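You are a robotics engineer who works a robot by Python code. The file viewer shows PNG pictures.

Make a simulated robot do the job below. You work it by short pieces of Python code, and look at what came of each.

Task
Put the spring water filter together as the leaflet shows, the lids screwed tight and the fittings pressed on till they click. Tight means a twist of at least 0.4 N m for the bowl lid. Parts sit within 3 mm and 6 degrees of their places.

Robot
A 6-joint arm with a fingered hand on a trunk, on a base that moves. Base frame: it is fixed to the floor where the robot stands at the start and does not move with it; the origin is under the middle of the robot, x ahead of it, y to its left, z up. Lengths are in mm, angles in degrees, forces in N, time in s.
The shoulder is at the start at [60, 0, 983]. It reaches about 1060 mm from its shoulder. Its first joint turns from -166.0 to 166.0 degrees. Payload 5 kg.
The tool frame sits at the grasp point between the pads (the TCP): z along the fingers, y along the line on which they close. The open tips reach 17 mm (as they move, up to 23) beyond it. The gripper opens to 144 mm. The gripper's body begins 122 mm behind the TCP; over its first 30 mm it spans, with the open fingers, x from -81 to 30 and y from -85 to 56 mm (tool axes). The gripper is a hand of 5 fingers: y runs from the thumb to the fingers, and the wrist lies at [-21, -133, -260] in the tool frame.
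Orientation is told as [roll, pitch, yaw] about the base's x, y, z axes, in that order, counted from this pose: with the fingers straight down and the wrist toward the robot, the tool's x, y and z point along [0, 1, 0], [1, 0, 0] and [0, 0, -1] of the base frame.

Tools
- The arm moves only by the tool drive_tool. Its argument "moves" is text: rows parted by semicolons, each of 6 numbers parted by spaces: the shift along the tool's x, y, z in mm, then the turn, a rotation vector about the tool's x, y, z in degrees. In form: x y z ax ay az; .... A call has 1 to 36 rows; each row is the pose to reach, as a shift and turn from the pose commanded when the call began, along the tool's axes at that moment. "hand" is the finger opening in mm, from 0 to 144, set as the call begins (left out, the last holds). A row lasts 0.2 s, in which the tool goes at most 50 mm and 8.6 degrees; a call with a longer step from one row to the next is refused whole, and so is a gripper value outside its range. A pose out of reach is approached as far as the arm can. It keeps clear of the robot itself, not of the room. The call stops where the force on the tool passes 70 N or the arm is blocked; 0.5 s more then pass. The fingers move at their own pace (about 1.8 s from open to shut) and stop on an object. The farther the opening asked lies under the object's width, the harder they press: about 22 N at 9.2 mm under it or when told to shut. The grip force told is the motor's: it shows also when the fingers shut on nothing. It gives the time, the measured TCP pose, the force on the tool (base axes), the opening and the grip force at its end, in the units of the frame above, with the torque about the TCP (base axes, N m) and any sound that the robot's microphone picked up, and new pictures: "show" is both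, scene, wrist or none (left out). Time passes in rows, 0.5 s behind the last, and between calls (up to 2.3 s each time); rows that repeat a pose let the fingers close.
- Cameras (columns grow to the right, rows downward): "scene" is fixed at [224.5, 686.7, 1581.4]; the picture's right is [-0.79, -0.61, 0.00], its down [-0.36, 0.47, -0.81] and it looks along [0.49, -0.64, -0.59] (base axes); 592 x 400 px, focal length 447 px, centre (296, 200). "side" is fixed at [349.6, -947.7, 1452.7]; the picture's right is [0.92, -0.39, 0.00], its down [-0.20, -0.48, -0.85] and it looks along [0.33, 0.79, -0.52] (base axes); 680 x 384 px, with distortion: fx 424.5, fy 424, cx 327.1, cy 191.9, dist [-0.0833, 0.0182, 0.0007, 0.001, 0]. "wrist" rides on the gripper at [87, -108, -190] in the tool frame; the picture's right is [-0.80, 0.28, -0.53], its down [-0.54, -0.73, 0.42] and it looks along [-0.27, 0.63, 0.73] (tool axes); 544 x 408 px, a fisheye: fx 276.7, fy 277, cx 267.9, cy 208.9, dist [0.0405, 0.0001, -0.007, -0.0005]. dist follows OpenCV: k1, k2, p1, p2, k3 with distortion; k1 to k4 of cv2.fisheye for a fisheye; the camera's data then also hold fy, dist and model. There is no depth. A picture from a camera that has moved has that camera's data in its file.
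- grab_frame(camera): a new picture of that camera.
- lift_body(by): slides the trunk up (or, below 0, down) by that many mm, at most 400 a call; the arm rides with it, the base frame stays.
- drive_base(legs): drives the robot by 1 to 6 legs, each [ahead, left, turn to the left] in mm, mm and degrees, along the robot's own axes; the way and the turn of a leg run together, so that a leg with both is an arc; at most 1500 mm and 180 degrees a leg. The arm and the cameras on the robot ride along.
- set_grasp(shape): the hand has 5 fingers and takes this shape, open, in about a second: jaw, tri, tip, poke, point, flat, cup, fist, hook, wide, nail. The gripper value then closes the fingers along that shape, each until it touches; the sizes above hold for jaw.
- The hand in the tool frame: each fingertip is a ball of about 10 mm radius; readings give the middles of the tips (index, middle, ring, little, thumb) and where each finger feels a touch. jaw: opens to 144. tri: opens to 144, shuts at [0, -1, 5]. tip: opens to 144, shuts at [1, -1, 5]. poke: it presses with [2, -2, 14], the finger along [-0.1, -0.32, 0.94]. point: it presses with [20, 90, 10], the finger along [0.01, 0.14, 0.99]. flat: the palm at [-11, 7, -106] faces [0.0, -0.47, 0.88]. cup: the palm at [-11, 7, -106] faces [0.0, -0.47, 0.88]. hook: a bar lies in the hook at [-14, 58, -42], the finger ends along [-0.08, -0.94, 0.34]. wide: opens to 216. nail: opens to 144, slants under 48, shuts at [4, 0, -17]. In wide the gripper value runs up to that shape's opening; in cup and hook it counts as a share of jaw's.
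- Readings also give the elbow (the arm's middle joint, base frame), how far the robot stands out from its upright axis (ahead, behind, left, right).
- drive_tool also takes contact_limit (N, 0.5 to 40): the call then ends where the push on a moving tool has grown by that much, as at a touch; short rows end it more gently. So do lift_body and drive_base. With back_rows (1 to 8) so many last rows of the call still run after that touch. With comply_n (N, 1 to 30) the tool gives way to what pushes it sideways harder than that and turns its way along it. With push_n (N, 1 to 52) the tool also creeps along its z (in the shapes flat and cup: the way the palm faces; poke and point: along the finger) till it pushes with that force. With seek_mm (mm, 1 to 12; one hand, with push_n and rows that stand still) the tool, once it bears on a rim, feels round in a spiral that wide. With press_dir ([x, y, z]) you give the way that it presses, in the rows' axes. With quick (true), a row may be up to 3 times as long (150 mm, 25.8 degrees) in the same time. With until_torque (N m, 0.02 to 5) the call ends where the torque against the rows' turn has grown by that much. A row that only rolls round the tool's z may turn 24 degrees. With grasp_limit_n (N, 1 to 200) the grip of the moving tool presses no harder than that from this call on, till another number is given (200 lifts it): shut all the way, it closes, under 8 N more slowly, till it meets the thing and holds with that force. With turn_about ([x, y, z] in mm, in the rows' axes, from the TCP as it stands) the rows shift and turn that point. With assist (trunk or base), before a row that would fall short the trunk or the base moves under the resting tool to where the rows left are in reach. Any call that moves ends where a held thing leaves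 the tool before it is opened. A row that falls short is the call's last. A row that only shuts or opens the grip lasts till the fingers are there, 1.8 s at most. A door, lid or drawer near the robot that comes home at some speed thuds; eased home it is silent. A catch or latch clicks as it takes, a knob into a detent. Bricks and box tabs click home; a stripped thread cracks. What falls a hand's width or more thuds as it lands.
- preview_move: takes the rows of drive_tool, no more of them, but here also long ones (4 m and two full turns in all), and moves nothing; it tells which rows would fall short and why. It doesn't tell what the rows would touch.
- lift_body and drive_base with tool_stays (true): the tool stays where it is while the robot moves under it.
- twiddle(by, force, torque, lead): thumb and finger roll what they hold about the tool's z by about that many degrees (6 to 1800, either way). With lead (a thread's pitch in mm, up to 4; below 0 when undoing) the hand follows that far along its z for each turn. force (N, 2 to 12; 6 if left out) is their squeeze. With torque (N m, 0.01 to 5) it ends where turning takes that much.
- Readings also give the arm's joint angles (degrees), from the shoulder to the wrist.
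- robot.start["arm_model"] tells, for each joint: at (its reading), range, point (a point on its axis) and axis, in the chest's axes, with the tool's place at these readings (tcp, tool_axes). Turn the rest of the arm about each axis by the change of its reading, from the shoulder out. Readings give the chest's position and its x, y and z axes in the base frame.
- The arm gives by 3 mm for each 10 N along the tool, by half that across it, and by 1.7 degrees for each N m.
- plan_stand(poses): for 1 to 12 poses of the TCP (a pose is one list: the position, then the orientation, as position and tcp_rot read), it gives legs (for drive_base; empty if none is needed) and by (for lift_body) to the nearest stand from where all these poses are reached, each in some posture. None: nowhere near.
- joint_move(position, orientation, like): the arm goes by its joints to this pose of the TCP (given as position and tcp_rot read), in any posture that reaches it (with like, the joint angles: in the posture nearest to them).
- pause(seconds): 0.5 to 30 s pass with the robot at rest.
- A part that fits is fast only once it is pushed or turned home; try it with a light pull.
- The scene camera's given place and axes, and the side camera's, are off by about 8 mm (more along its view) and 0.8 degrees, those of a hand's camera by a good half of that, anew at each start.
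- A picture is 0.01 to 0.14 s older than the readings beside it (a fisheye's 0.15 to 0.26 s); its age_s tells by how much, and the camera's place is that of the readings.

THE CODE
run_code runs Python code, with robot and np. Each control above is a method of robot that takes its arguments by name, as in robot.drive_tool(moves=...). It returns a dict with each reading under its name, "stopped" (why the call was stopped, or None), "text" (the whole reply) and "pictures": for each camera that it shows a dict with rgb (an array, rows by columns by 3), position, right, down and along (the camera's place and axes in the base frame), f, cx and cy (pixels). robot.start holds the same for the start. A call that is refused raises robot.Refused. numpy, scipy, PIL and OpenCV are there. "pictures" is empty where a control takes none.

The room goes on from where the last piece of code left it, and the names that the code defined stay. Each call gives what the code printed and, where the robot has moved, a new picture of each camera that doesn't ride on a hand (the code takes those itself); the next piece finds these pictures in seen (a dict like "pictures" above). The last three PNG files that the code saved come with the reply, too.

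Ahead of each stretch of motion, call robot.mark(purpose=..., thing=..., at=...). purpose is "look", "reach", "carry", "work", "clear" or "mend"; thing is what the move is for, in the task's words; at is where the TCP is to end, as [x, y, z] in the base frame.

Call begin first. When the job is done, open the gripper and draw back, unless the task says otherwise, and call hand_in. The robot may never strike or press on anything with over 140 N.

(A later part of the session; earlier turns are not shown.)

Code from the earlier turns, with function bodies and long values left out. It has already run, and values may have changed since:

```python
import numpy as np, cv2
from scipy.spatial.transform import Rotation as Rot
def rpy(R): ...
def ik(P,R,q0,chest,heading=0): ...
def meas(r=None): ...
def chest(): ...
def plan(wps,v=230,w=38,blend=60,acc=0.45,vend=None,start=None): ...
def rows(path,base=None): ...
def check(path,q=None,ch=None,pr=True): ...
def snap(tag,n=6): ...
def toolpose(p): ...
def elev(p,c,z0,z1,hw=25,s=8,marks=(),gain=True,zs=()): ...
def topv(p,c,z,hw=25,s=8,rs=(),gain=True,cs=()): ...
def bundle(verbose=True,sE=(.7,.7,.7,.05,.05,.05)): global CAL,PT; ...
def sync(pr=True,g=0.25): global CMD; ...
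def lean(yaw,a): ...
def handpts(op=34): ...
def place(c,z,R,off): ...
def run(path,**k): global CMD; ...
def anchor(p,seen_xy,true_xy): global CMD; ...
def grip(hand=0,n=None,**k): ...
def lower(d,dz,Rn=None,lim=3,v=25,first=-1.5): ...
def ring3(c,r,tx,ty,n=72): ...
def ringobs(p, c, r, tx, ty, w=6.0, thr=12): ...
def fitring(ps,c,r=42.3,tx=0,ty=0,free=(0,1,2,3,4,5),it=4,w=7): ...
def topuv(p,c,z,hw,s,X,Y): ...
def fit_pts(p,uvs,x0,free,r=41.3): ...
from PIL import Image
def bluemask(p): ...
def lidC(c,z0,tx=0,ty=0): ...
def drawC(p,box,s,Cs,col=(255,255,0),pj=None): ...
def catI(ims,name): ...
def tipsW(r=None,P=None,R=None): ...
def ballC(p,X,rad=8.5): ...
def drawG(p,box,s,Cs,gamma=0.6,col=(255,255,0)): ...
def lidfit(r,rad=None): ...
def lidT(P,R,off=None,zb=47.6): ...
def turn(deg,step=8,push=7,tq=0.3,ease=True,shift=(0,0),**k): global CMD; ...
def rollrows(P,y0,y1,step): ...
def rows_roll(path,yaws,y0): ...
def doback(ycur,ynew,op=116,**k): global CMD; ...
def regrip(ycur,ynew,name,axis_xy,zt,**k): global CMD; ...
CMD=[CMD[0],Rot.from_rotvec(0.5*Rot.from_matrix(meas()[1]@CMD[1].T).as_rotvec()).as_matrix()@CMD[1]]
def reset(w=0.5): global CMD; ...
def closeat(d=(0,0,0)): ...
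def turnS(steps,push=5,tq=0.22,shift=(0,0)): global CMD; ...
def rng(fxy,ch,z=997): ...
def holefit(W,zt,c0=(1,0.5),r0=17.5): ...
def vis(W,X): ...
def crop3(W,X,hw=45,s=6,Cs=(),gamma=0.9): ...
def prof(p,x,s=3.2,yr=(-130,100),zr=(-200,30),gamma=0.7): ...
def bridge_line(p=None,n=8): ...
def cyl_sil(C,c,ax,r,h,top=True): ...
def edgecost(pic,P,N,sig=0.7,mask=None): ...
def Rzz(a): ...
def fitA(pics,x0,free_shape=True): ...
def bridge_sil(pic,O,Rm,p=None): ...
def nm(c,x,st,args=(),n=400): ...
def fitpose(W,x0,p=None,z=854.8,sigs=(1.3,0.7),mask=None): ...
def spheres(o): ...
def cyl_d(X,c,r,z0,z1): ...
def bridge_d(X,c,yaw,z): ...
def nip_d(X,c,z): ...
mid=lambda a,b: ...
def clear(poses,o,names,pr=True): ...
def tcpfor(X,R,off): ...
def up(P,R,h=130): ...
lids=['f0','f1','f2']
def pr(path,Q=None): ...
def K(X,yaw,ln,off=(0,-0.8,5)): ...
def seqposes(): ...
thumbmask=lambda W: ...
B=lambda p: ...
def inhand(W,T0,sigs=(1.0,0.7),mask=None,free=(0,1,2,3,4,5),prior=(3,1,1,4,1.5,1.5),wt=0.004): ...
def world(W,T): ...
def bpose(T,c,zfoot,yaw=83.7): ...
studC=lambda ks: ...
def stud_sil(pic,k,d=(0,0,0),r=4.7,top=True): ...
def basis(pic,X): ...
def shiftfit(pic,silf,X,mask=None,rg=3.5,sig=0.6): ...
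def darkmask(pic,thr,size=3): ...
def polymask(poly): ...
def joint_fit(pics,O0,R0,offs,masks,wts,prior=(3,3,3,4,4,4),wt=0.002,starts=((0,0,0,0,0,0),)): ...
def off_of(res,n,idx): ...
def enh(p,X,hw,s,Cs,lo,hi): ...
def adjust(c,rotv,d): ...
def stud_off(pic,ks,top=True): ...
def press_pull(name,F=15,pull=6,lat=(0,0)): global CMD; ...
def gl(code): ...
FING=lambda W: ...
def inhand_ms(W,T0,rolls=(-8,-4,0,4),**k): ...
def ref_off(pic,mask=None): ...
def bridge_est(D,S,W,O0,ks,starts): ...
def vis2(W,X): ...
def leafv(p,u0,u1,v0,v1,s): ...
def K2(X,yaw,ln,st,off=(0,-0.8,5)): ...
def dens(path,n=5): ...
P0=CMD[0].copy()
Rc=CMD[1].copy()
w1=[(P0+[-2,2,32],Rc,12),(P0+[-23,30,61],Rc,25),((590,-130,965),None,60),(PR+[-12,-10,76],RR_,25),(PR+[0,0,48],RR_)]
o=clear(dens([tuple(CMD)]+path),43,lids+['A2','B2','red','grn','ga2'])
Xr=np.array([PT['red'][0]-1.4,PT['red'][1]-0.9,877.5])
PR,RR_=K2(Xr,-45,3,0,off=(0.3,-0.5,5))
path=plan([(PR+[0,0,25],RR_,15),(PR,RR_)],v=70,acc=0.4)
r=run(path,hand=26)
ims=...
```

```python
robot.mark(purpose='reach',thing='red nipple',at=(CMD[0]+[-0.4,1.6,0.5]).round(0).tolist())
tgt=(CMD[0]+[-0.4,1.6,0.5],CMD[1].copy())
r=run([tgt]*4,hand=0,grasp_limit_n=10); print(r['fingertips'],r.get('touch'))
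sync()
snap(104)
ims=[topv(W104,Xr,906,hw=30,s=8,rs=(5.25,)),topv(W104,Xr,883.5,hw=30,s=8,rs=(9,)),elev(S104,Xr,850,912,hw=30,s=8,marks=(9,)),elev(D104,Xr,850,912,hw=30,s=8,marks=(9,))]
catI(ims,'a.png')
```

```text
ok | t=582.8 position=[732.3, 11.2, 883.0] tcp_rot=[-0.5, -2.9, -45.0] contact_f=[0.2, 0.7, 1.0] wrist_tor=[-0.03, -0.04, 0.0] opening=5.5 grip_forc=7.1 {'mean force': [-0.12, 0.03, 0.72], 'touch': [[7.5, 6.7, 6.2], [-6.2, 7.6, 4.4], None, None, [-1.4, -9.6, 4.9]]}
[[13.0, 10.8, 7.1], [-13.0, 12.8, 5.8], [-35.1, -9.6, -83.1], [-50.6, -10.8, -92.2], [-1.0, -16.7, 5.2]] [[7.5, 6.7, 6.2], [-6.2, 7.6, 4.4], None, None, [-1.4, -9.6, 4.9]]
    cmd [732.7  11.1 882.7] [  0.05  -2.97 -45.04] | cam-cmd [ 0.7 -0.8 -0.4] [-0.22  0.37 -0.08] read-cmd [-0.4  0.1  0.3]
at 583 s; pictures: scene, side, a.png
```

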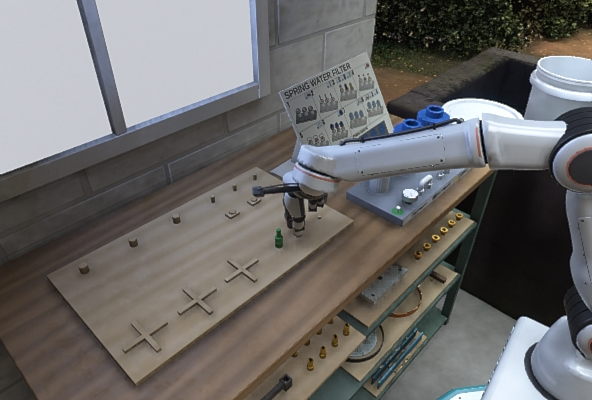

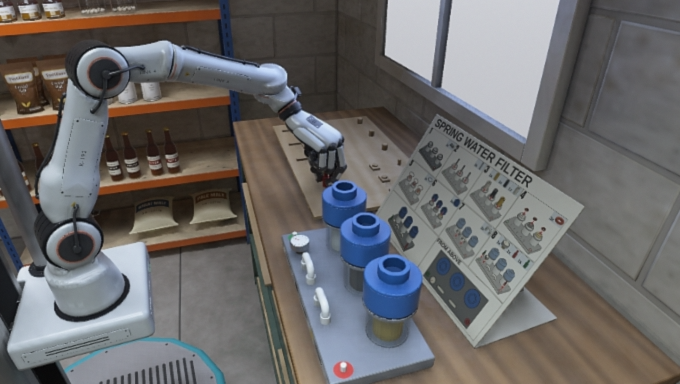

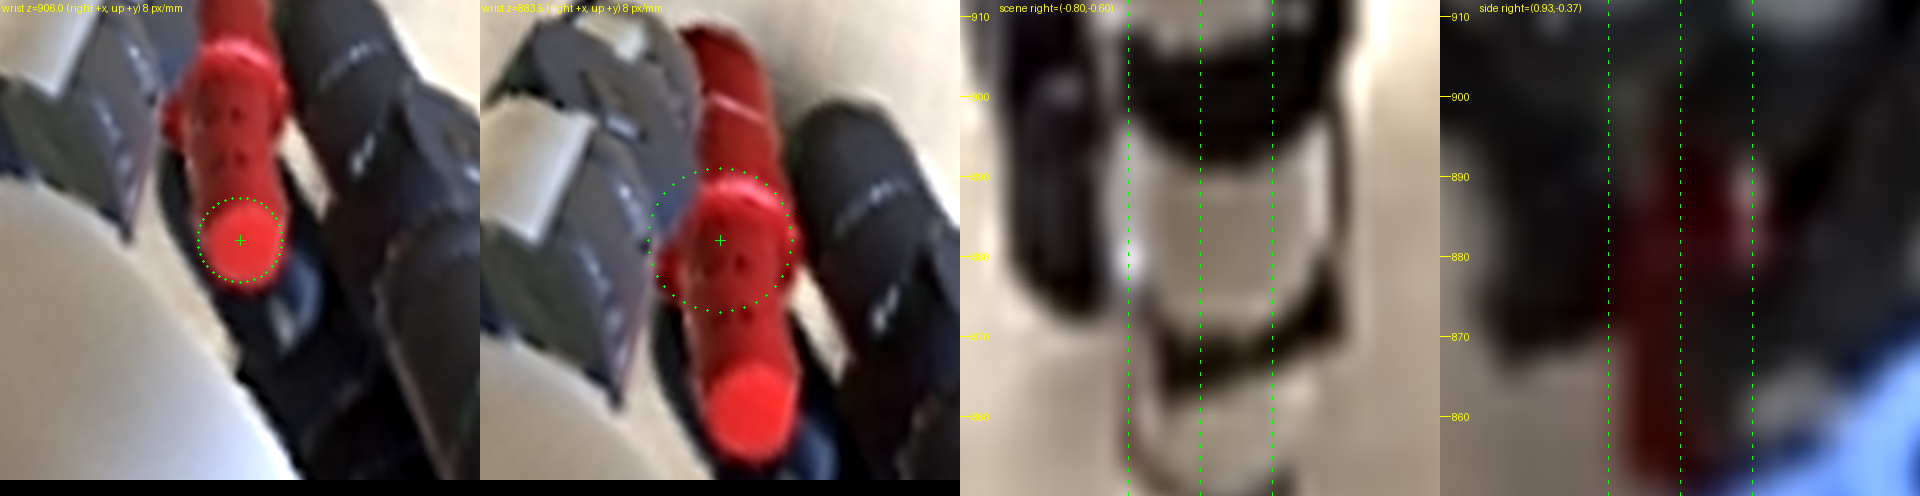

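```python
Pg,Rg=CMD[0].copy(),CMD[1].copy()
tc=np.array([t for t in r['touch'] if t is not None]); A=np.c_[2*tc[:,:2],np.ones(3)]; s=np.linalg.solve(A,(tc[:,:2]**2).sum(1)); print('touch centre',s[:2],np.sqrt(s[2]+s[:2]@s[:2]))
Pw,Rw=toolpose(W104)
foot_cam=Rw.T@(np.array([Xr[0]+0.6,Xr[1]-0.6,854.8])-Pw); ax_t=Rw.T@np.array([0,0,1.])
print('foot in tool (cam)',foot_cam,'axis',ax_t, 'at z=5:',foot_cam+ax_t*(5-foot_cam[2])/ax_t[2])
Pm,Rm=meas(); ax_m=Rm.T@np.array([0,0,1.]); print(ax_m)
axN=(ax_t+ax_m)/2; axN/=np.linalg.norm(axN)
cN=np.array([0.1,-0.3,5.]); footN=cN-axN*(882.7-5-854.8); print(footN)
def Rfor(yaw,ax):
    R=lean(yaw,3); a=R@ax; v=np.cross(a,[0,0,1.]); return Rot.from_rotvec(v/np.linalg.norm(v)*np.arcsin(np.linalg.norm(v))).as_matrix()@R
for yaw in (-50,-60,-70):
    R6=Rfor(yaw,axN); H6=np.array([*PT['s6'][:2],886.9])-R6@footN
    w2=[(Pg+[0,0,45],Rg,14),((640,-50,965),None,60),((515,-215,975),None,90),((490,-470,975),None,80),(H6+[-3,3,38],R6,25),(H6,R6)]
    path=plan(w2,v=220,acc=0.7)
    print(yaw,rpy(R6),H6); check(path); clear(dens(path),6,lids+['A2','B2','ga2','grn']); clear([(H6-[0,0,18.4],R6)],25,lids+['A2','B2','ga2'])
```

```text
touch centre [0.19 0.11] 9.8417592218986
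foot in tool (cam) [-0.2  -0.72 27.45] axis [-0.01  0.05 -1.  ] at z=5: [-0.35  0.4   5.  ]
[-0.01  0.05 -1.  ]
[ 0.27 -1.45 27.87]
-50 [ -0.44  -2.88 -49.98] [ 533.96 -560.32  914.81]
rows 21 err 0.0 maxstep [8. 6. 0. 6. 6. 4. 8.] min q5 36 min q3 92 end [ 50.  10.   0.  99. -10.  36.  -9.]
    [('f2', (30.7, 'idx2', 83)), ('grn', (32.6, 'th1', 0)), ('f0', (41.0, 'idx2', 43))]
    [('f2', (29.7, 'side', 0)), ('B2', (68.1, 'th1', 0)), ('f1', (87.5, 'cam', 0))]
-60 [ -0.44  -2.88 -59.98] [ 533.94 -560.31  914.81]
rows 21 err 0.0 maxstep [7. 6. 0. 6. 4. 4. 6.] min q5 38 min q3 92 end [ 47.  10.   0.  99. -26.  38.  13.]
    [('grn', (32.6, 'th1', 0)), ('f2', (38.2, 'idx2', 83)), ('f0', (41.4, 'idx2', 43))]
    [('f2', (33.5, 'side', 0)), ('B2', (62.4, 'th1', 0)), ('f1', (71.5, 'cam', 0))]
-70 [ -0.44  -2.88 -69.98] [ 533.93 -560.31  914.81]
rows 21 err 0.0 maxstep [7. 6. 0. 6. 3. 4. 4.] min q5 44 min q3 91 end [ 44.  11.   0.  98. -39.  44.  31.]
    [('grn', (32.6, 'th1', 0)), ('f2', (39.9, 'thenar', 100)), ('f0', (42.1, 'idx2', 42))]
    [('f2', (37.3, 'thenar', 0)), ('f1', (55.4, 'cam', 0)), ('B2', (57.7, 'th1', 0))]
at 583 s; pictures: none, as the robot has not moved
```

```python
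R6=Rfor(-40,axN); H6=np.array([*PT['s6'][:2],888.0])-R6@footN
w2=[(Pg+[0,0,45],Rg,14),((640,-50,965),None,60),((515,-215,975),None,90),((490,-470,975),None,80),(H6+[-3,3,38],R6,25),(H6,R6)]
lift=plan([(Pg+[0,0,14],Rg)],v=40,acc=0.01)
path=lift+plan(w2,v=220,acc=0.7,start=lift[-1])
check(path); o=clear(dens(path),6,lids+['A2','B2','ga2','grn']); clear([(H6-[0,0,19.5],R6)],25,lids+['A2','B2','ga2'])
pv=robot.preview_move(moves=rows(path))['text']; print(pv)
assert 'every row' in pv and o[0][1][0]>15
robot.mark(purpose='carry',thing='red nipple',at=(H6-[0,0,19.5]).round(0).tolist())
r=run(path+[path[-1]]); print(r['fingertips'],r.get('touch')); sync()
snap(105)
X6=PT['s6']
ims=[topv(W105,X6,868.5,hw=30,s=8,rs=(4.7,14)),topv(W105,X6,888,hw=30,s=8,rs=(9,)),elev(S105,X6,860,925,hw=30,s=8,marks=(9,)),elev(D105,X6,860,925,hw=30,s=8,marks=(9,))]
catI(ims,'a.png')
Image.fromarray(W105['rgb']).resize((1088,816),Image.BICUBIC).save('w.png')
```

```text
rows 23 err 0.0 maxstep [ 8.  6.  0.  6.  7.  4. 10.] min q5 38 min q3 90 end [ 53.  11.   0.  98.   5.  38. -32.]
    [('f2', (23.9, 'idx2', 94)), ('grn', (32.8, 'th1', 0)), ('f0', (40.6, 'idx2', 53))]
    [('f2', (26.2, 'back', 0)), ('B2', (74.0, 'th1', 0)), ('f1', (106.9, 'cam', 0))]
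every row is in reach
fingertips at the last pose, as now bent (base frame): [[552.0, -558.0, 910.0], [537.0, -579.0, 911.0], [502.0, -578.0, 999.0], [491.0, -589.0, 1008.0], [522.0, -551.0, 911.0]]
ok | t=588.5 position=[535.2, -561.4, 916.7] tcp_rot=[-0.5, -3.0, -39.9] contact_f=[-0.1, -0.2, 0.8] wrist_tor=[0.0, 0.01, 0.03] opening=6.0 grip_forc=10.3 {'touch': [[6.9, 7.3, 6.6], [-7.0, 7.2, 5.0], None, None, [-1.3, -7.9, 5.1]]}
[[12.5, 10.7, 5.5], [-11.9, 13.4, 4.6], [-36.6, -5.7, -93.5], [-51.8, -8.1, -100.2], [-0.4, -17.2, 3.9]] [[6.9, 7.3, 6.6], [-7.0, 7.2, 5.0], None, None, [-1.3, -7.9, 5.1]]
    cmd [ 534.  -560.3  915.9] [ -0.44  -2.88 -39.98] | cam-cmd [ 1.7  0.1 -0. ] [-0.15  0.01  0.14] read-cmd [ 1.2 -1.1  0.8]
at 589 s; pictures: scene, side, a.png, w.png
```

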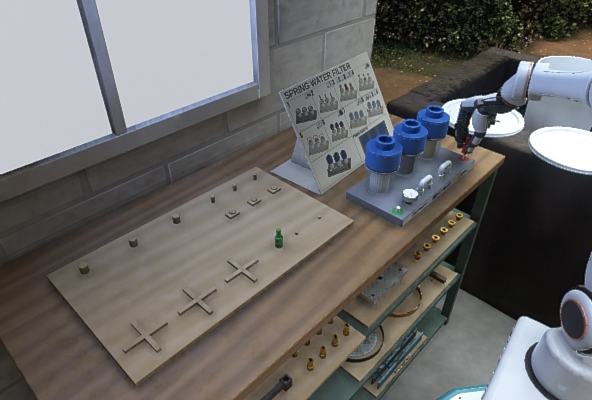

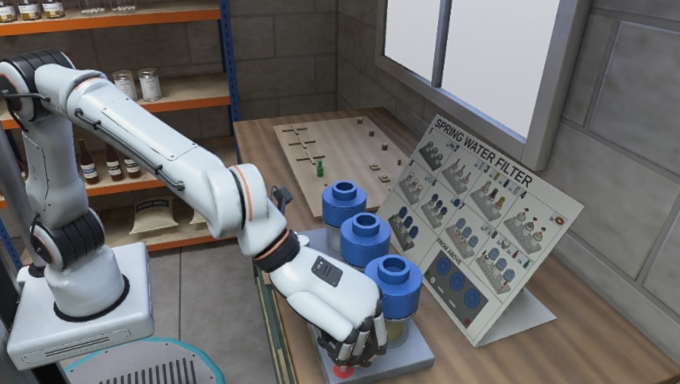

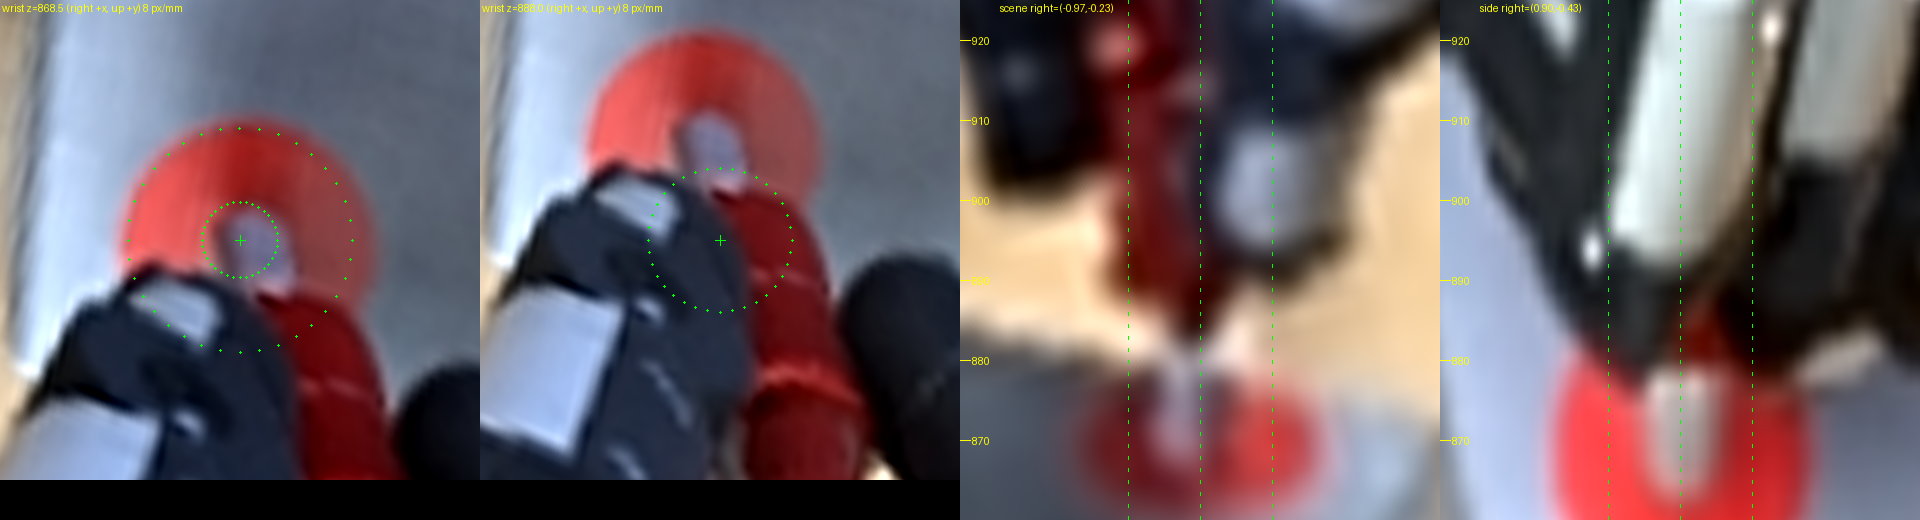

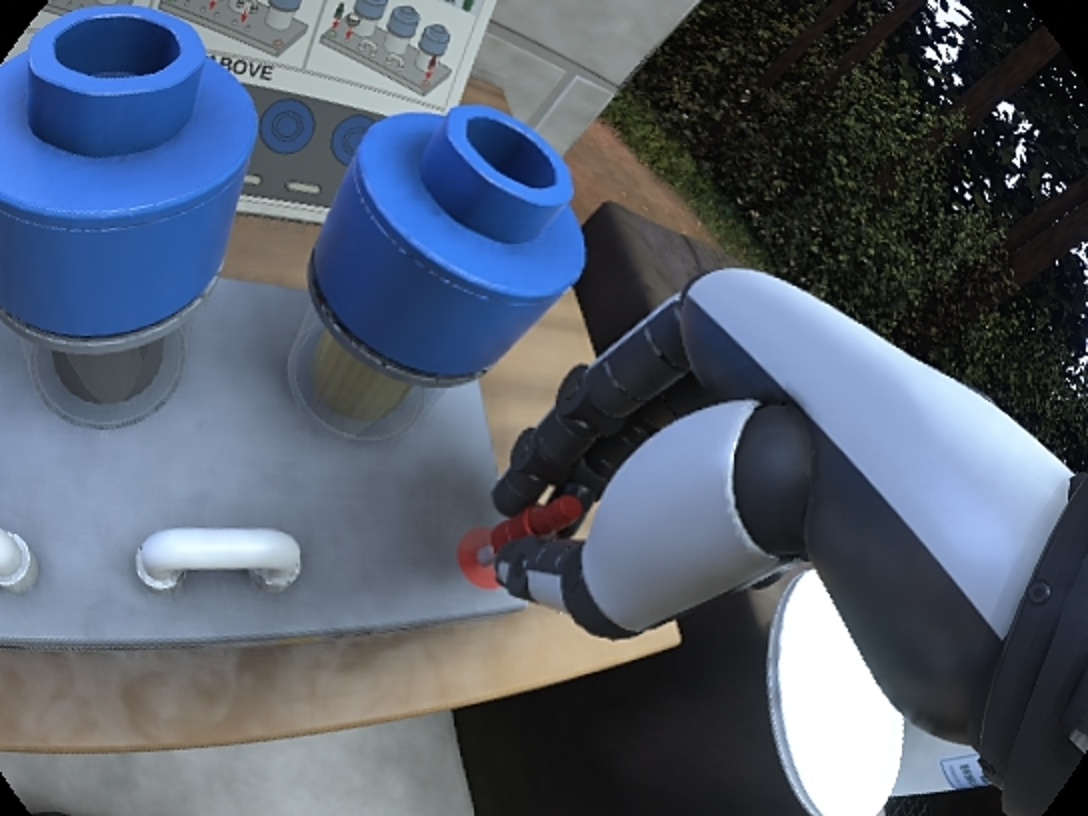

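```python
def nip_curves(foot,ax):
    ax=np.array(ax,float); ax/=np.linalg.norm(ax); e1=np.cross(ax,[0,1,0.]); e1/=np.linalg.norm(e1); e2=np.cross(ax,e1)
    t=np.linspace(0,2*np.pi,60)[:,None]
    return [foot+ax*h+rr*(np.cos(t)*e1+np.sin(t)*e2) for h,rr in ((0,9),(28,9),(51.2,5.0))]
ims=[]
for W in (W103,W104,W105):
    box=(225,235,305,305)
    ims.append(drawG(W,box,8,[],gamma=0.7))
catI(ims,'a.png')
```

```text
at 589 s; pictures: a.png
```

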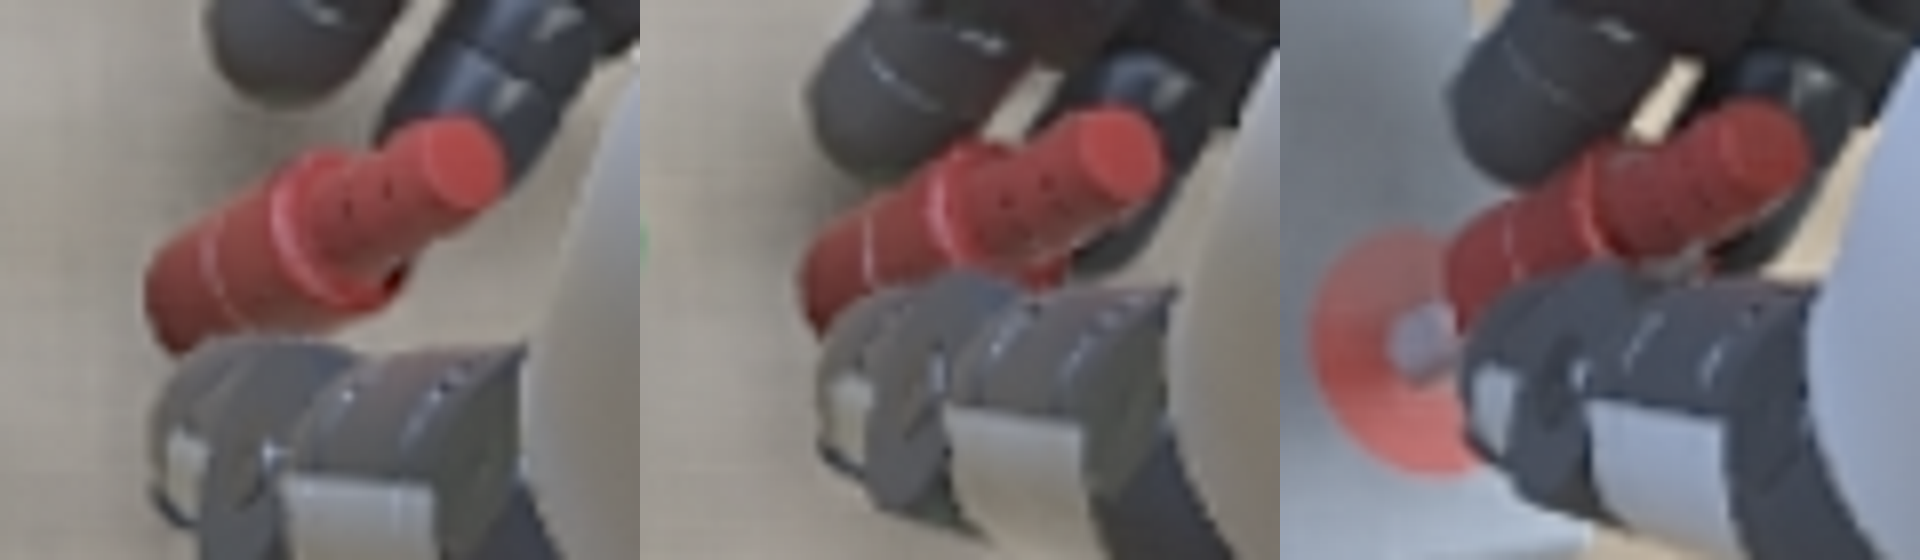

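```python
ims=[topv(W103,Xr,854.8,hw=20,s=10,rs=(8,9)),topv(W104,Xr,854.8,hw=20,s=10,rs=(8,9)),topv(W105,X6,888,hw=20,s=10,rs=(8,9)),topv(W105,X6,939.2,hw=20,s=10,rs=(5,))]
catI(ims,'a.png')
ims=[topv(W102,Xr,854.8,hw=20,s=10,rs=(8,9)),topv(W102,Xr,906,hw=20,s=10,rs=(5,)),topv(W103,Xr,906,hw=20,s=10,rs=(5,)),topv(W104,Xr,906,hw=20,s=10,rs=(5,))]
catI(ims,'b.png')
ims=[topv(W105,X6,868.5,hw=20,s=12,rs=(4.7,16)),elev(S105,X6,860,905,hw=20,s=12,marks=(4.7,8.5)),elev(S102,X6,860,905,hw=20,s=12,marks=(4.7,8.5)),elev(W105,X6,860,905,hw=20,s=12,marks=(4.7,8.5))]
catI(ims,'c.png')
```

```text
at 589 s; pictures: a.png, b.png, c.png
```

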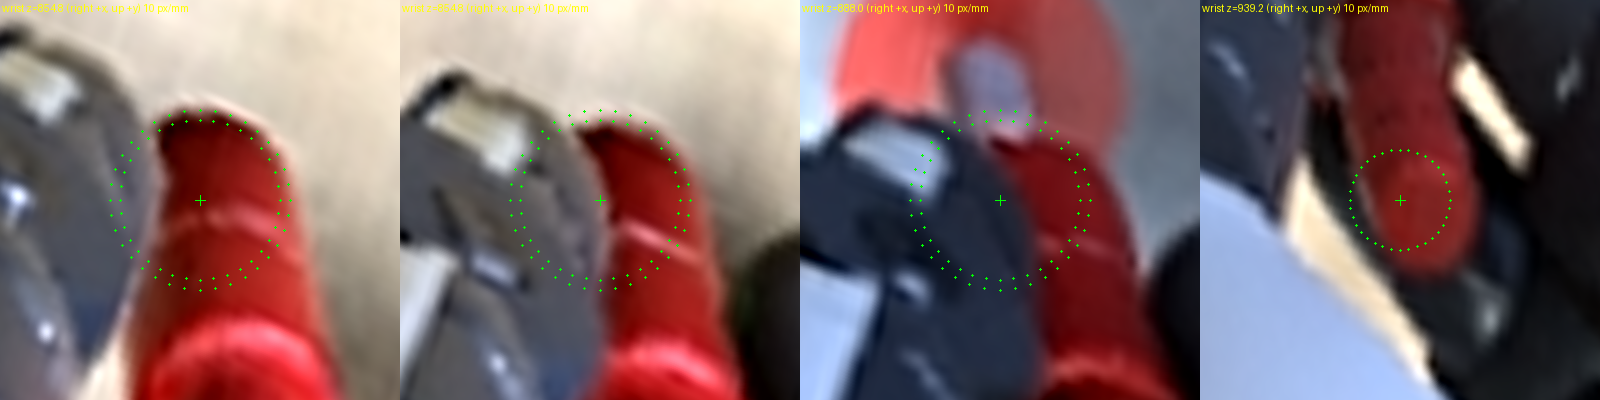

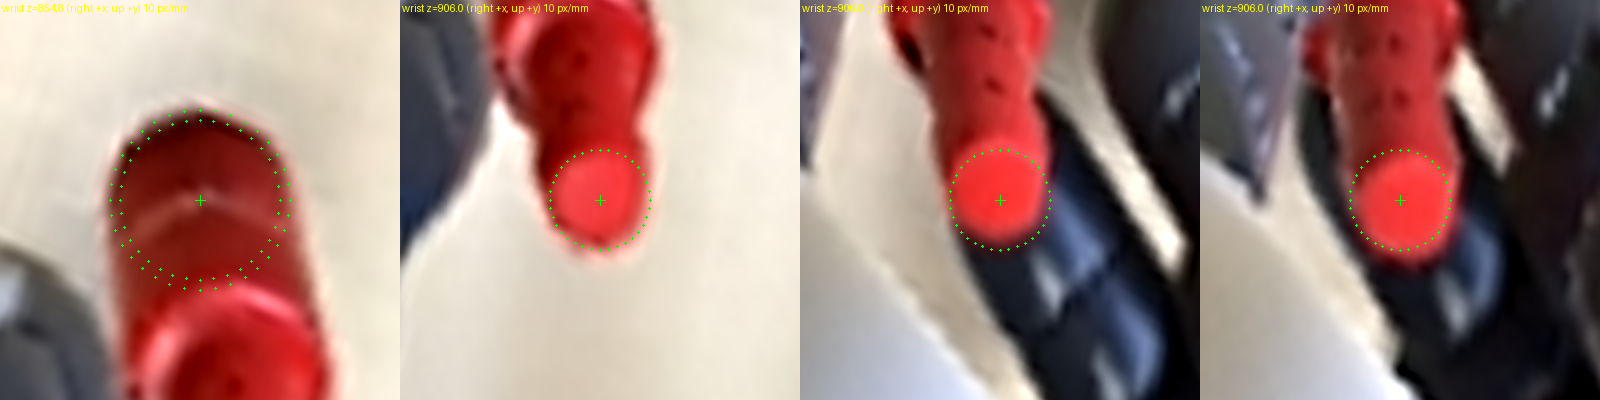

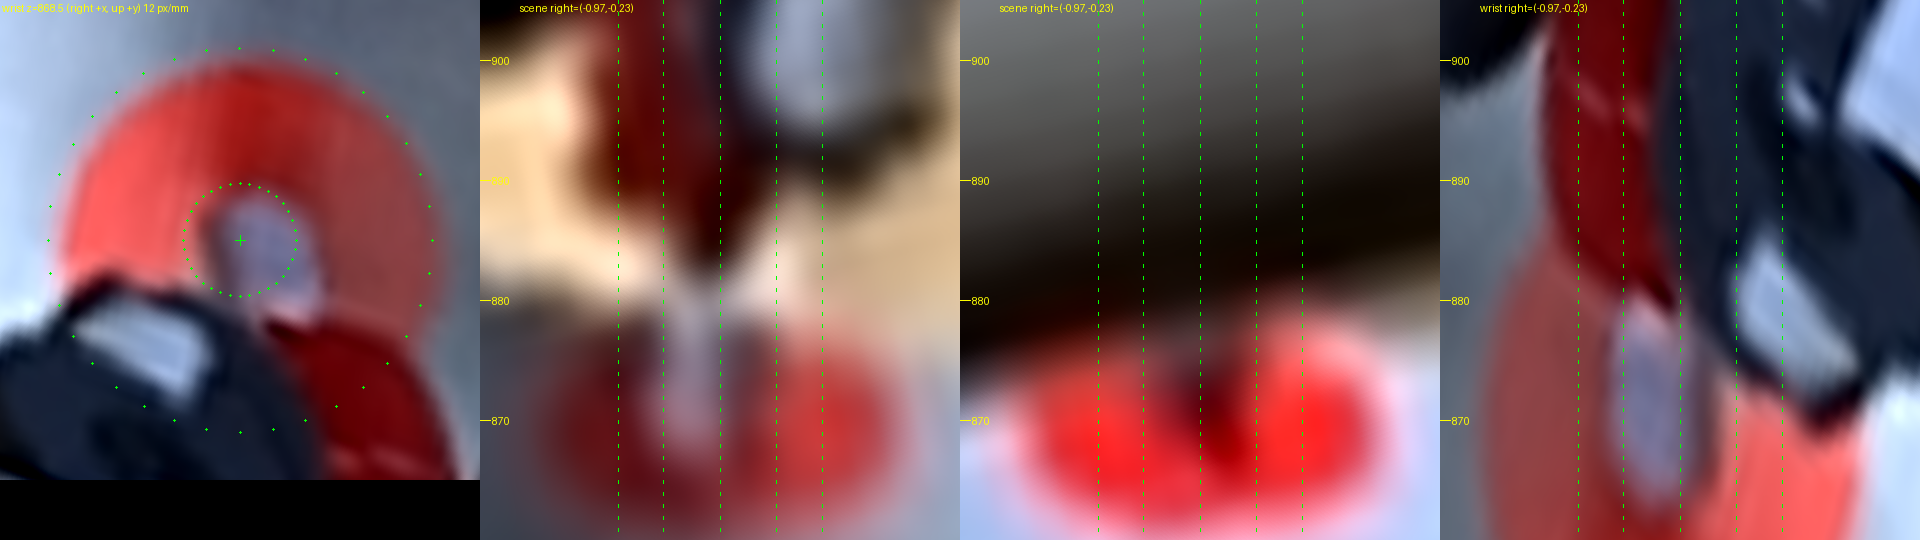

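```python
robot.mark(purpose='carry',thing='red nipple',at=(CMD[0]+[-1.6,1,-19.5]).round(0).tolist())
z0=meas()[0][2]
r=lower((-1.6,1.0),-23,lim=6,v=12)
print('down',z0-meas()[0][2],r.get('touch'),r['fingertips'])
snap(106)
ims=[topv(W106,X6,868.5,hw=25,s=8,rs=(9,16)),elev(S106,X6,860,925,hw=25,s=8,marks=(9,)),elev(D106,X6,860,925,hw=25,s=8,marks=(9,)),drawG(W106,(225,235,305,305),7,[],gamma=0.7)]
catI(ims,'a.png')
```

```text
STOP stopped in row 13: the force on the tool changed by as much as was asked; the commanded pose now lies on the row's line, as far along as the tool got | t=591.9 position=[532.0, -558.4, 896.6] tcp_rot=[-0.6, -3.0, -39.9] contact_f=[-3.7, -2.4, 1.0] wrist_tor=[0.01, 0.01, -0.02] opening=6.5 grip_forc=10.2 {'touch': [[5.8, 6.7, 6.2], [-7.9, 6.6, 5.2], None, None, [-1.2, -8.5, 5.4]], 'heard': 'snap', 'stopped in row 13': "the force on the tool changed by as much as was asked; the commanded pose now lies on the row's line, as far along as the tool got"}
    cmd [ 532.7 -559.4  896.6] [ -0.48  -2.92 -39.93] | cam-cmd [ 0.9  0.8 -0.8] [-0.02  0.02  0.02] read-cmd [-0.7  1.   0. ]
down 20.100000000000023 [[5.8, 6.7, 6.2], [-7.9, 6.6, 5.2], None, None, [-1.2, -8.5, 5.4]] [[12.5, 10.7, 5.5], [-11.9, 13.4, 4.6], [-36.6, -5.7, -93.5], [-51.8, -8.1, -100.2], [-0.5, -17.2, 4.6]]
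at 592 s; pictures: scene, side, a.png
```

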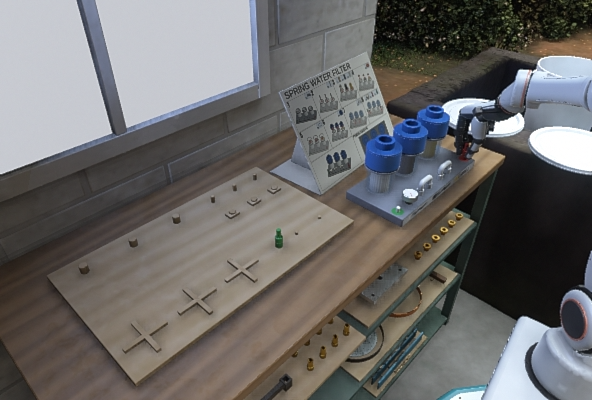

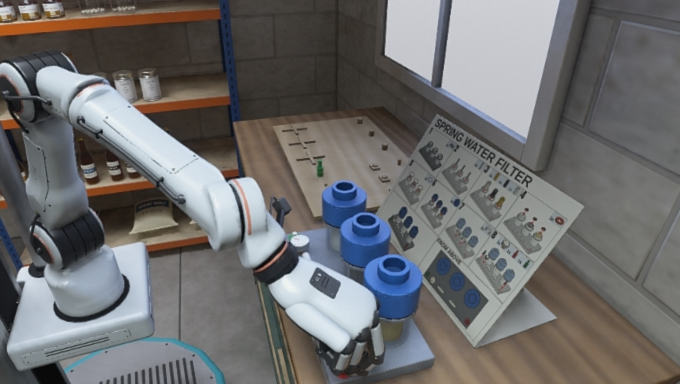

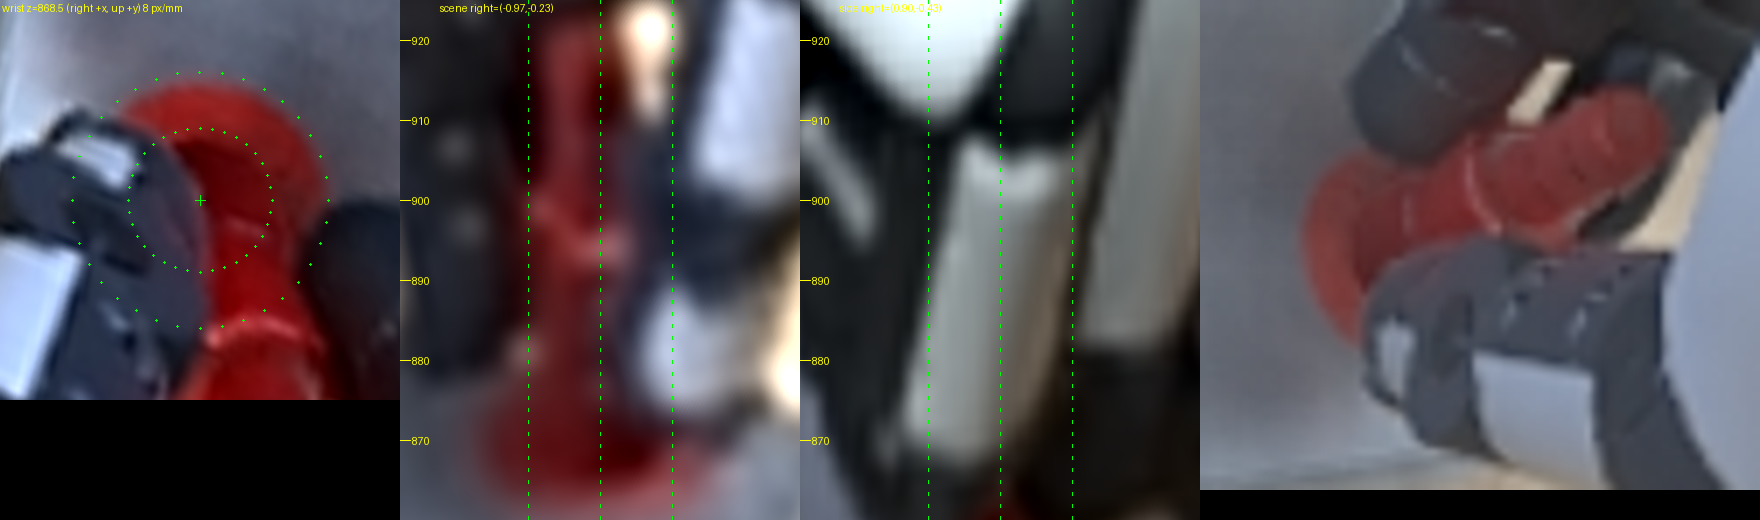

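```python
r=press_pull('red nipple',F=10,pull=4,lat=(-0.8,-0.5))
print(r['fingertips'],r.get('touch'))
snap(107)
ims=[topv(W107,X6,868.5,hw=25,s=8,rs=(9,16)),elev(S107,X6,860,925,hw=25,s=8,marks=(9,)),drawG(W107,(225,235,305,305),7,[],gamma=0.7)]
catI(ims,'a.png')
```

```text
ok | t=593.2 position=[532.0, -558.7, 896.1] tcp_rot=[-0.5, -3.1, -39.9] contact_f=[-5.0, 0.9, 7.2] wrist_tor=[-0.02, 0.07, -0.02] opening=6.6 grip_forc=10.0 {'touch': [[6.1, 6.6, 6.2], [-7.9, 6.8, 5.4], None, None, [-0.8, -8.5, 5.5]]}
    pressed 0.5
ok | t=594.3 position=[531.9, -558.7, 896.8] tcp_rot=[-0.5, -2.8, -39.9] contact_f=[-1.7, 1.8, -3.1] wrist_tor=[0.0, -0.02, -0.01] opening=6.5 grip_forc=9.7 {'touch': [[6.8, 6.6, 5.6], [-8.1, 6.5, 4.9], None, None, [-1.5, -8.3, 5.1]]}
    pulled: z +0.2 force [-1.7, 1.8, -3.1]
[[12.5, 10.7, 5.5], [-11.9, 13.4, 4.6], [-36.6, -5.7, -93.5], [-51.8, -8.1, -100.2], [-0.5, -17.2, 4.6]] [[6.8, 6.6, 5.6], [-8.1, 6.5, 4.9], None, None, [-1.5, -8.3, 5.1]]
at 594 s; pictures: scene, side, a.png
```

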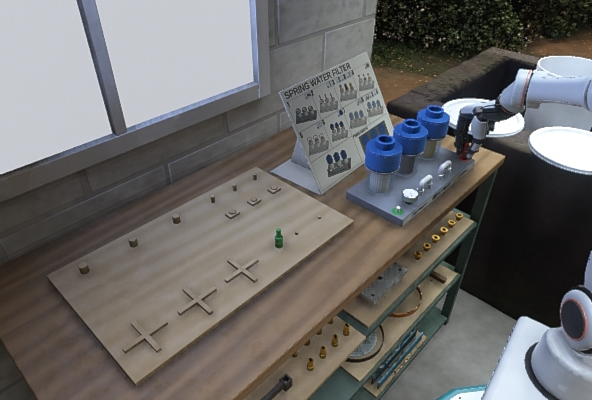

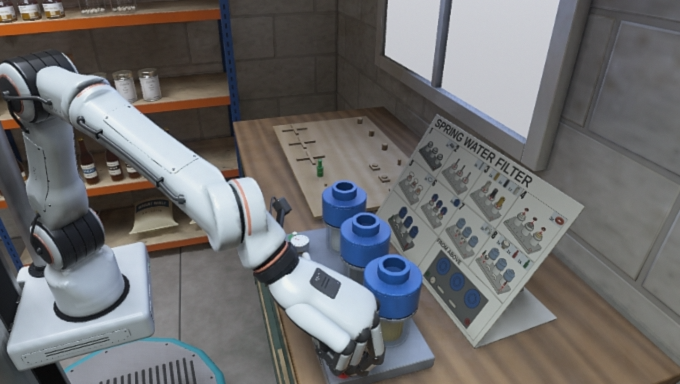

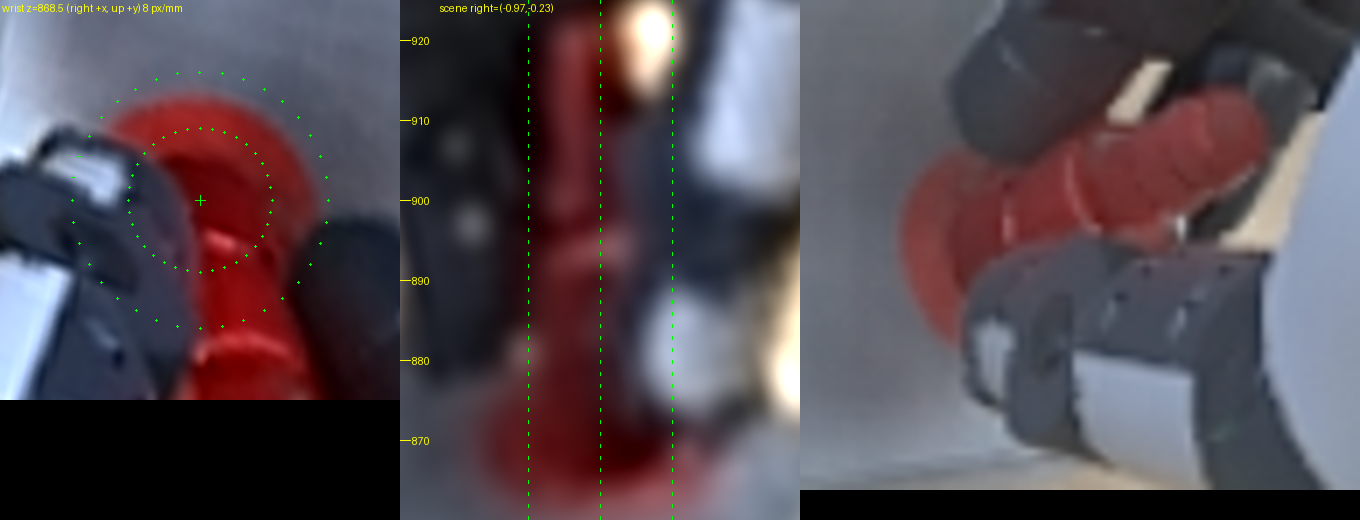

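```python
X0=PT['s0']
for yaw,ln,st in ((6,4,-3),(6,3,0),(15,4,-3),(0,4,-3),(25,4,-3),(-90,3,0),(-75,3,0),(10,6,-3),(10,8,0)):
    Ps,Rs_=K2([*X0[:2],891.5],yaw,ln,st,off=(0.1,0,5))
    print(yaw,ln,st); 
    clear([(Ps+[0,0,h],Rs_) for h in (0,10,20,30)],6,lids+['A2','ga2']); clear([(Ps+[0,0,h],Rs_) for h in (0,10,20,30,40)],20,lids+['A2','ga2'])
    q,e=ik(Ps,Rs_,np.array([12.9,-11.6,0,125,-49,46,55.]),chest()); print('      q',q.round(0),round(e,1))
```

```text
6 4 -3
    [('f0', (11.6, 'ring', 0)), ('ga2', (15.5, 'mid1', 0)), ('A2', (58.4, 'lit', 0))]
    [('f0', (11.6, 'ring', 0)), ('ga2', (19.6, 'mid1', 0)), ('A2', (58.4, 'lit', 0))]
      q [ 24. -13.   0. 126.  24.  38. -64.] 0.0
6 3 0
    [('f0', (6.0, 'ring', 0)), ('ga2', (15.5, 'mid1', 0)), ('A2', (54.8, 'lit', 0))]
    [('f0', (6.0, 'ring', 0)), ('ga2', (19.6, 'mid1', 0)), ('A2', (54.8, 'lit', 0))]
      q [ 26. -11.   0. 125.  24.  42. -66.] 0.0
15 4 -3
    [('f0', (5.0, 'lit', 0)), ('ga2', (18.0, 'th1', 0)), ('A2', (62.5, 'lit', 0))]
    [('f0', (5.0, 'lit', 0)), ('ga2', (18.0, 'th1', 0)), ('A2', (62.5, 'lit', 0))]
      q [ 27. -10.   0. 124.  29.  46. -81.] 0.0
0 4 -3
    [('f0', (10.3, 'mid2', 0)), ('ga2', (13.6, 'mid1', 0)), ('A2', (56.5, 'lit', 0))]
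    [('f0', (7.8, 'mid2', 4)), ('ga2', (17.1, 'mid1', 0)), ('A2', (56.5, 'lit', 0))]
      q [ 22. -14.   0. 128.  17.  34. -50.] 0.0
25 4 -3
    [('f0', (-0.4, 'lit', 0)), ('ga2', (14.9, 'th1', 0)), ('A2', (68.3, 'lit2', 0))]
    [('f0', (-0.4, 'lit', 0)), ('ga2', (14.0, 'th1', 0)), ('A2', (68.3, 'lit2', 0))]
      q [ 30.  -7.   0. 121.  30.  55. -96.] 0.0
-90 3 0
    [('ga2', (-5.9, 'mid1', 0)), ('f0', (22.9, 'idx2', 0)), ('A2', (48.5, 'mid2', 0))]
    [('ga2', (-8.1, 'mid1', 0)), ('f0', (22.1, 'idx2', 0)), ('A2', (44.1, 'mid2', 0))]
      q [ -3.   3.   0. 110. -68.  88.  82.] 0.0
-75 3 0
    [('ga2', (-8.4, 'mid1', 0)), ('f0', (12.4, 'idx2', 0)), ('A2', (48.1, 'mid2', 0))]
    [('ga2', (-10.7, 'mid1', 0)), ('f0', (10.0, 'idx2', 0)), ('A2', (43.9, 'mid2', 0))]
      q [ -2.  -3.   0. 117. -65.  75.  75.] 0.0
10 6 -3
    [('f0', (12.3, 'lit', 0)), ('ga2', (16.7, 'mid1', 0)), ('A2', (59.2, 'lit', 0))]
    [('f0', (12.3, 'lit', 0)), ('ga2', (19.9, 'th1', 0)), ('A2', (59.2, 'lit', 0))]
      q [ 27. -12.   0. 127.  31.  40. -76.] 0.0
10 8 0
    [('f0', (13.4, 'ring', 0)), ('ga2', (16.8, 'mid1', 0)), ('A2', (54.7, 'lit', 0))]
    [('f0', (13.4, 'ring', 0)), ('ga2', (19.8, 'th1', 0)), ('A2', (54.7, 'lit', 0))]
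      q [ 29. -12.   0. 127.  37.  43. -83.] 0.0
at 594 s; pictures: none, as the robot has not moved
```

```python
Xg=np.array([PT['grn'][0]-1.3,PT['grn'][1]-0.7,877.5])
PG,RG_=K2(Xg,8,5,-3,off=(0.1,0.3,5))
Ps,Rs_=K2([*X0[:2],891.3],8,5,-3,off=(0.1,0.3,5)); clear([(Ps+[0,0,h],Rs_) for h in (0,10,20,30,40,50)],20,lids+['A2','ga2'])
Pm,Rm=meas(); print(CMD[0],Pm)
st=(CMD[0]+[-0.3,0.3,-1.2],CMD[1].copy())
P0=st[0]; Rc=st[1]
w3=[(P0+[0,0,48],Rc,14),((490,-480,970),None,60),((505,-215,975),lean(-25,4),90),((630,-30,968),None,70),(PG+[-10,-10,76],RG_,25),(PG+[0,0,50],RG_)]
path=plan(w3,v=230,acc=0.7,start=st)
Q=check(path); print('q1 min',Q[:,0].min())
o=clear(dens([st]+path),24,lids+['A2','B2','ga2','grn']); clear(dens([st]+path),24,['red2'])
check(path+[(PG,RG_)]);
print(robot.preview_move(moves=rows(path+[(PG,RG_)]))['text'])
```

```text
[('f0', (12.2, 'lit', 0)), ('ga2', (20.2, 'mid1', 0)), ('A2', (58.5, 'lit', 0))]
[ 531.96 -559.72  898.6 ] [ 531.9 -558.7  896.8]
rows 21 err 0.0 maxstep [8. 7. 0. 6. 6. 4. 8.] min q5 35 min q3 98 end [-14.   9.   0.  98. -22.  36.   4.]
q1 min -14.109584014418793
    [('grn', (18.7, 'th1', 105)), ('f2', (21.8, 'idx2', 18)), ('f0', (43.8, 'mid2', 57))]
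    [('red2', (5.4, 'idx1', 5))]
rows 22 err 0.0 maxstep [8. 7. 0. 6. 6. 8. 8.] min q5 29 min q3 98 end [-14.  11.   0. 103. -23.  29.  10.]
every row is in reach
fingertips at the last pose, as now bent (base frame): [[749.0, 83.0, 876.0], [754.0, 59.0, 878.0], [729.0, 37.0, 975.0], [729.0, 21.0, 983.0], [723.0, 66.0, 876.0]]
at 594 s; pictures: scene, side
```

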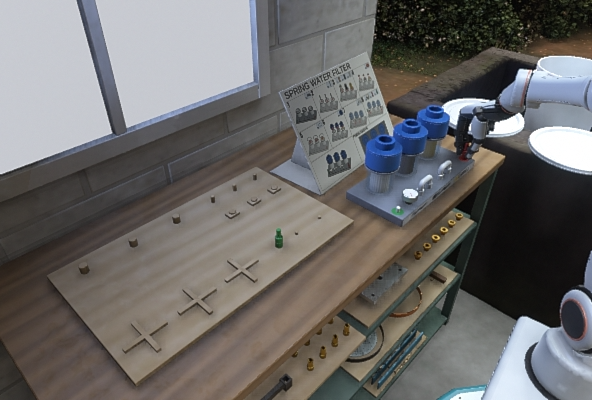

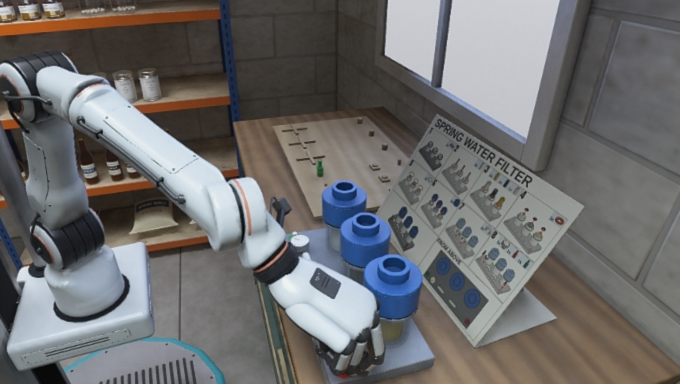

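```python
robot.mark(purpose='clear',thing='red nipple',at=(P0+[0,0,48]).round(0).tolist())
r=run([st]*2,hand=26); print(r.get('touch'),r['fingertips'])
assert not r['stopped'] and r['opening']>20
robot.mark(purpose='reach',thing='green nipple',at=PG.round(0).tolist())
r=run(path); sync(); reset(0.5)
snap(108)
ims=[topv(W108,Xg,906,hw=20,s=10,rs=(5.25,)),topv(W108,Xg,854.8,hw=20,s=10,rs=(9,)),elev(S108,Xg,850,912,hw=20,s=8,marks=(9,)),elev(D108,Xg,850,912,hw=20,s=8,marks=(9,))]
catI(ims,'a.png')
Image.fromarray(W108['rgb']).resize((1088,816),Image.BICUBIC).save('w.png')
catI([elev(S108,X6,860,930,hw=25,s=8,marks=(9,)),elev(D108,X6,860,930,hw=25,s=8,marks=(9,)),crop3(D108,X6,35,8)],'b.png')
```

```text
ok | t=595.2 position=[532.1, -560.0, 897.0] tcp_rot=[-0.5, -3.0, -39.9] contact_f=[-0.8, -1.2, 0.5] wrist_tor=[0.01, -0.01, 0.0] opening=12.6 grip_forc=0.0 {}
None [[12.6, 15.1, 6.0], [-11.7, 16.3, 5.9], [-36.6, -5.7, -93.5], [-51.8, -8.1, -100.2], [-0.8, -20.7, 3.3]]
Traceback (most recent call last):
  File "code184", line 3, in <module>
    assert not r['stopped'] and r['opening']>20
           ^^^^^^^^^^^^^^^^^^^^^^^^^^^^^^^^^^^^
AssertionError
at 595 s; pictures: scene, side
```

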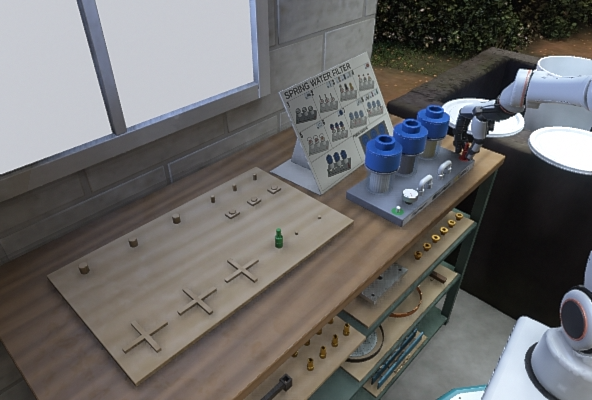

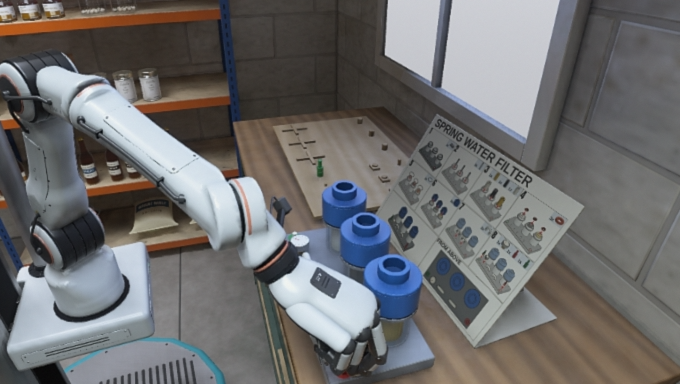

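```python
robot.mark(purpose='reach',thing='green nipple',at=PG.round(0).tolist())
r=run(path,hand=26); sync(); reset(0.5)
snap(108)
ims=[topv(W108,Xg,906,hw=20,s=10,rs=(5.25,)),topv(W108,Xg,854.8,hw=20,s=10,rs=(9,)),elev(S108,Xg,850,912,hw=20,s=8,marks=(9,)),elev(D108,Xg,850,912,hw=20,s=8,marks=(9,))]
catI(ims,'a.png')
Image.fromarray(W108['rgb']).resize((1088,816),Image.BICUBIC).save('w.png')
catI([elev(S108,X6,860,930,hw=25,s=8,marks=(9,)),elev(D108,X6,860,930,hw=25,s=8,marks=(9,)),crop3(D108,X6,35,8)],'b.png')
```

```text
ok | t=600.5 position=[739.0, 69.8, 933.3] tcp_rot=[-3.0, -4.9, 8.0] contact_f=[-0.1, 0.3, 0.3] wrist_tor=[-0.03, 0.03, 0.0] opening=24.1 grip_forc=0.1 {}
    cmd [738.8  69.7 932.5] [-3. -5.  8.] | cam-cmd [ 1.3  0.4 -1. ] [0.1  0.1  0.01] read-cmd [0.2 0.1 0.8]
    reset [739.5  70.  932.4] [-2.94 -4.91  8.  ]
at 601 s; pictures: scene, side, a.png, w.png, b.png
```

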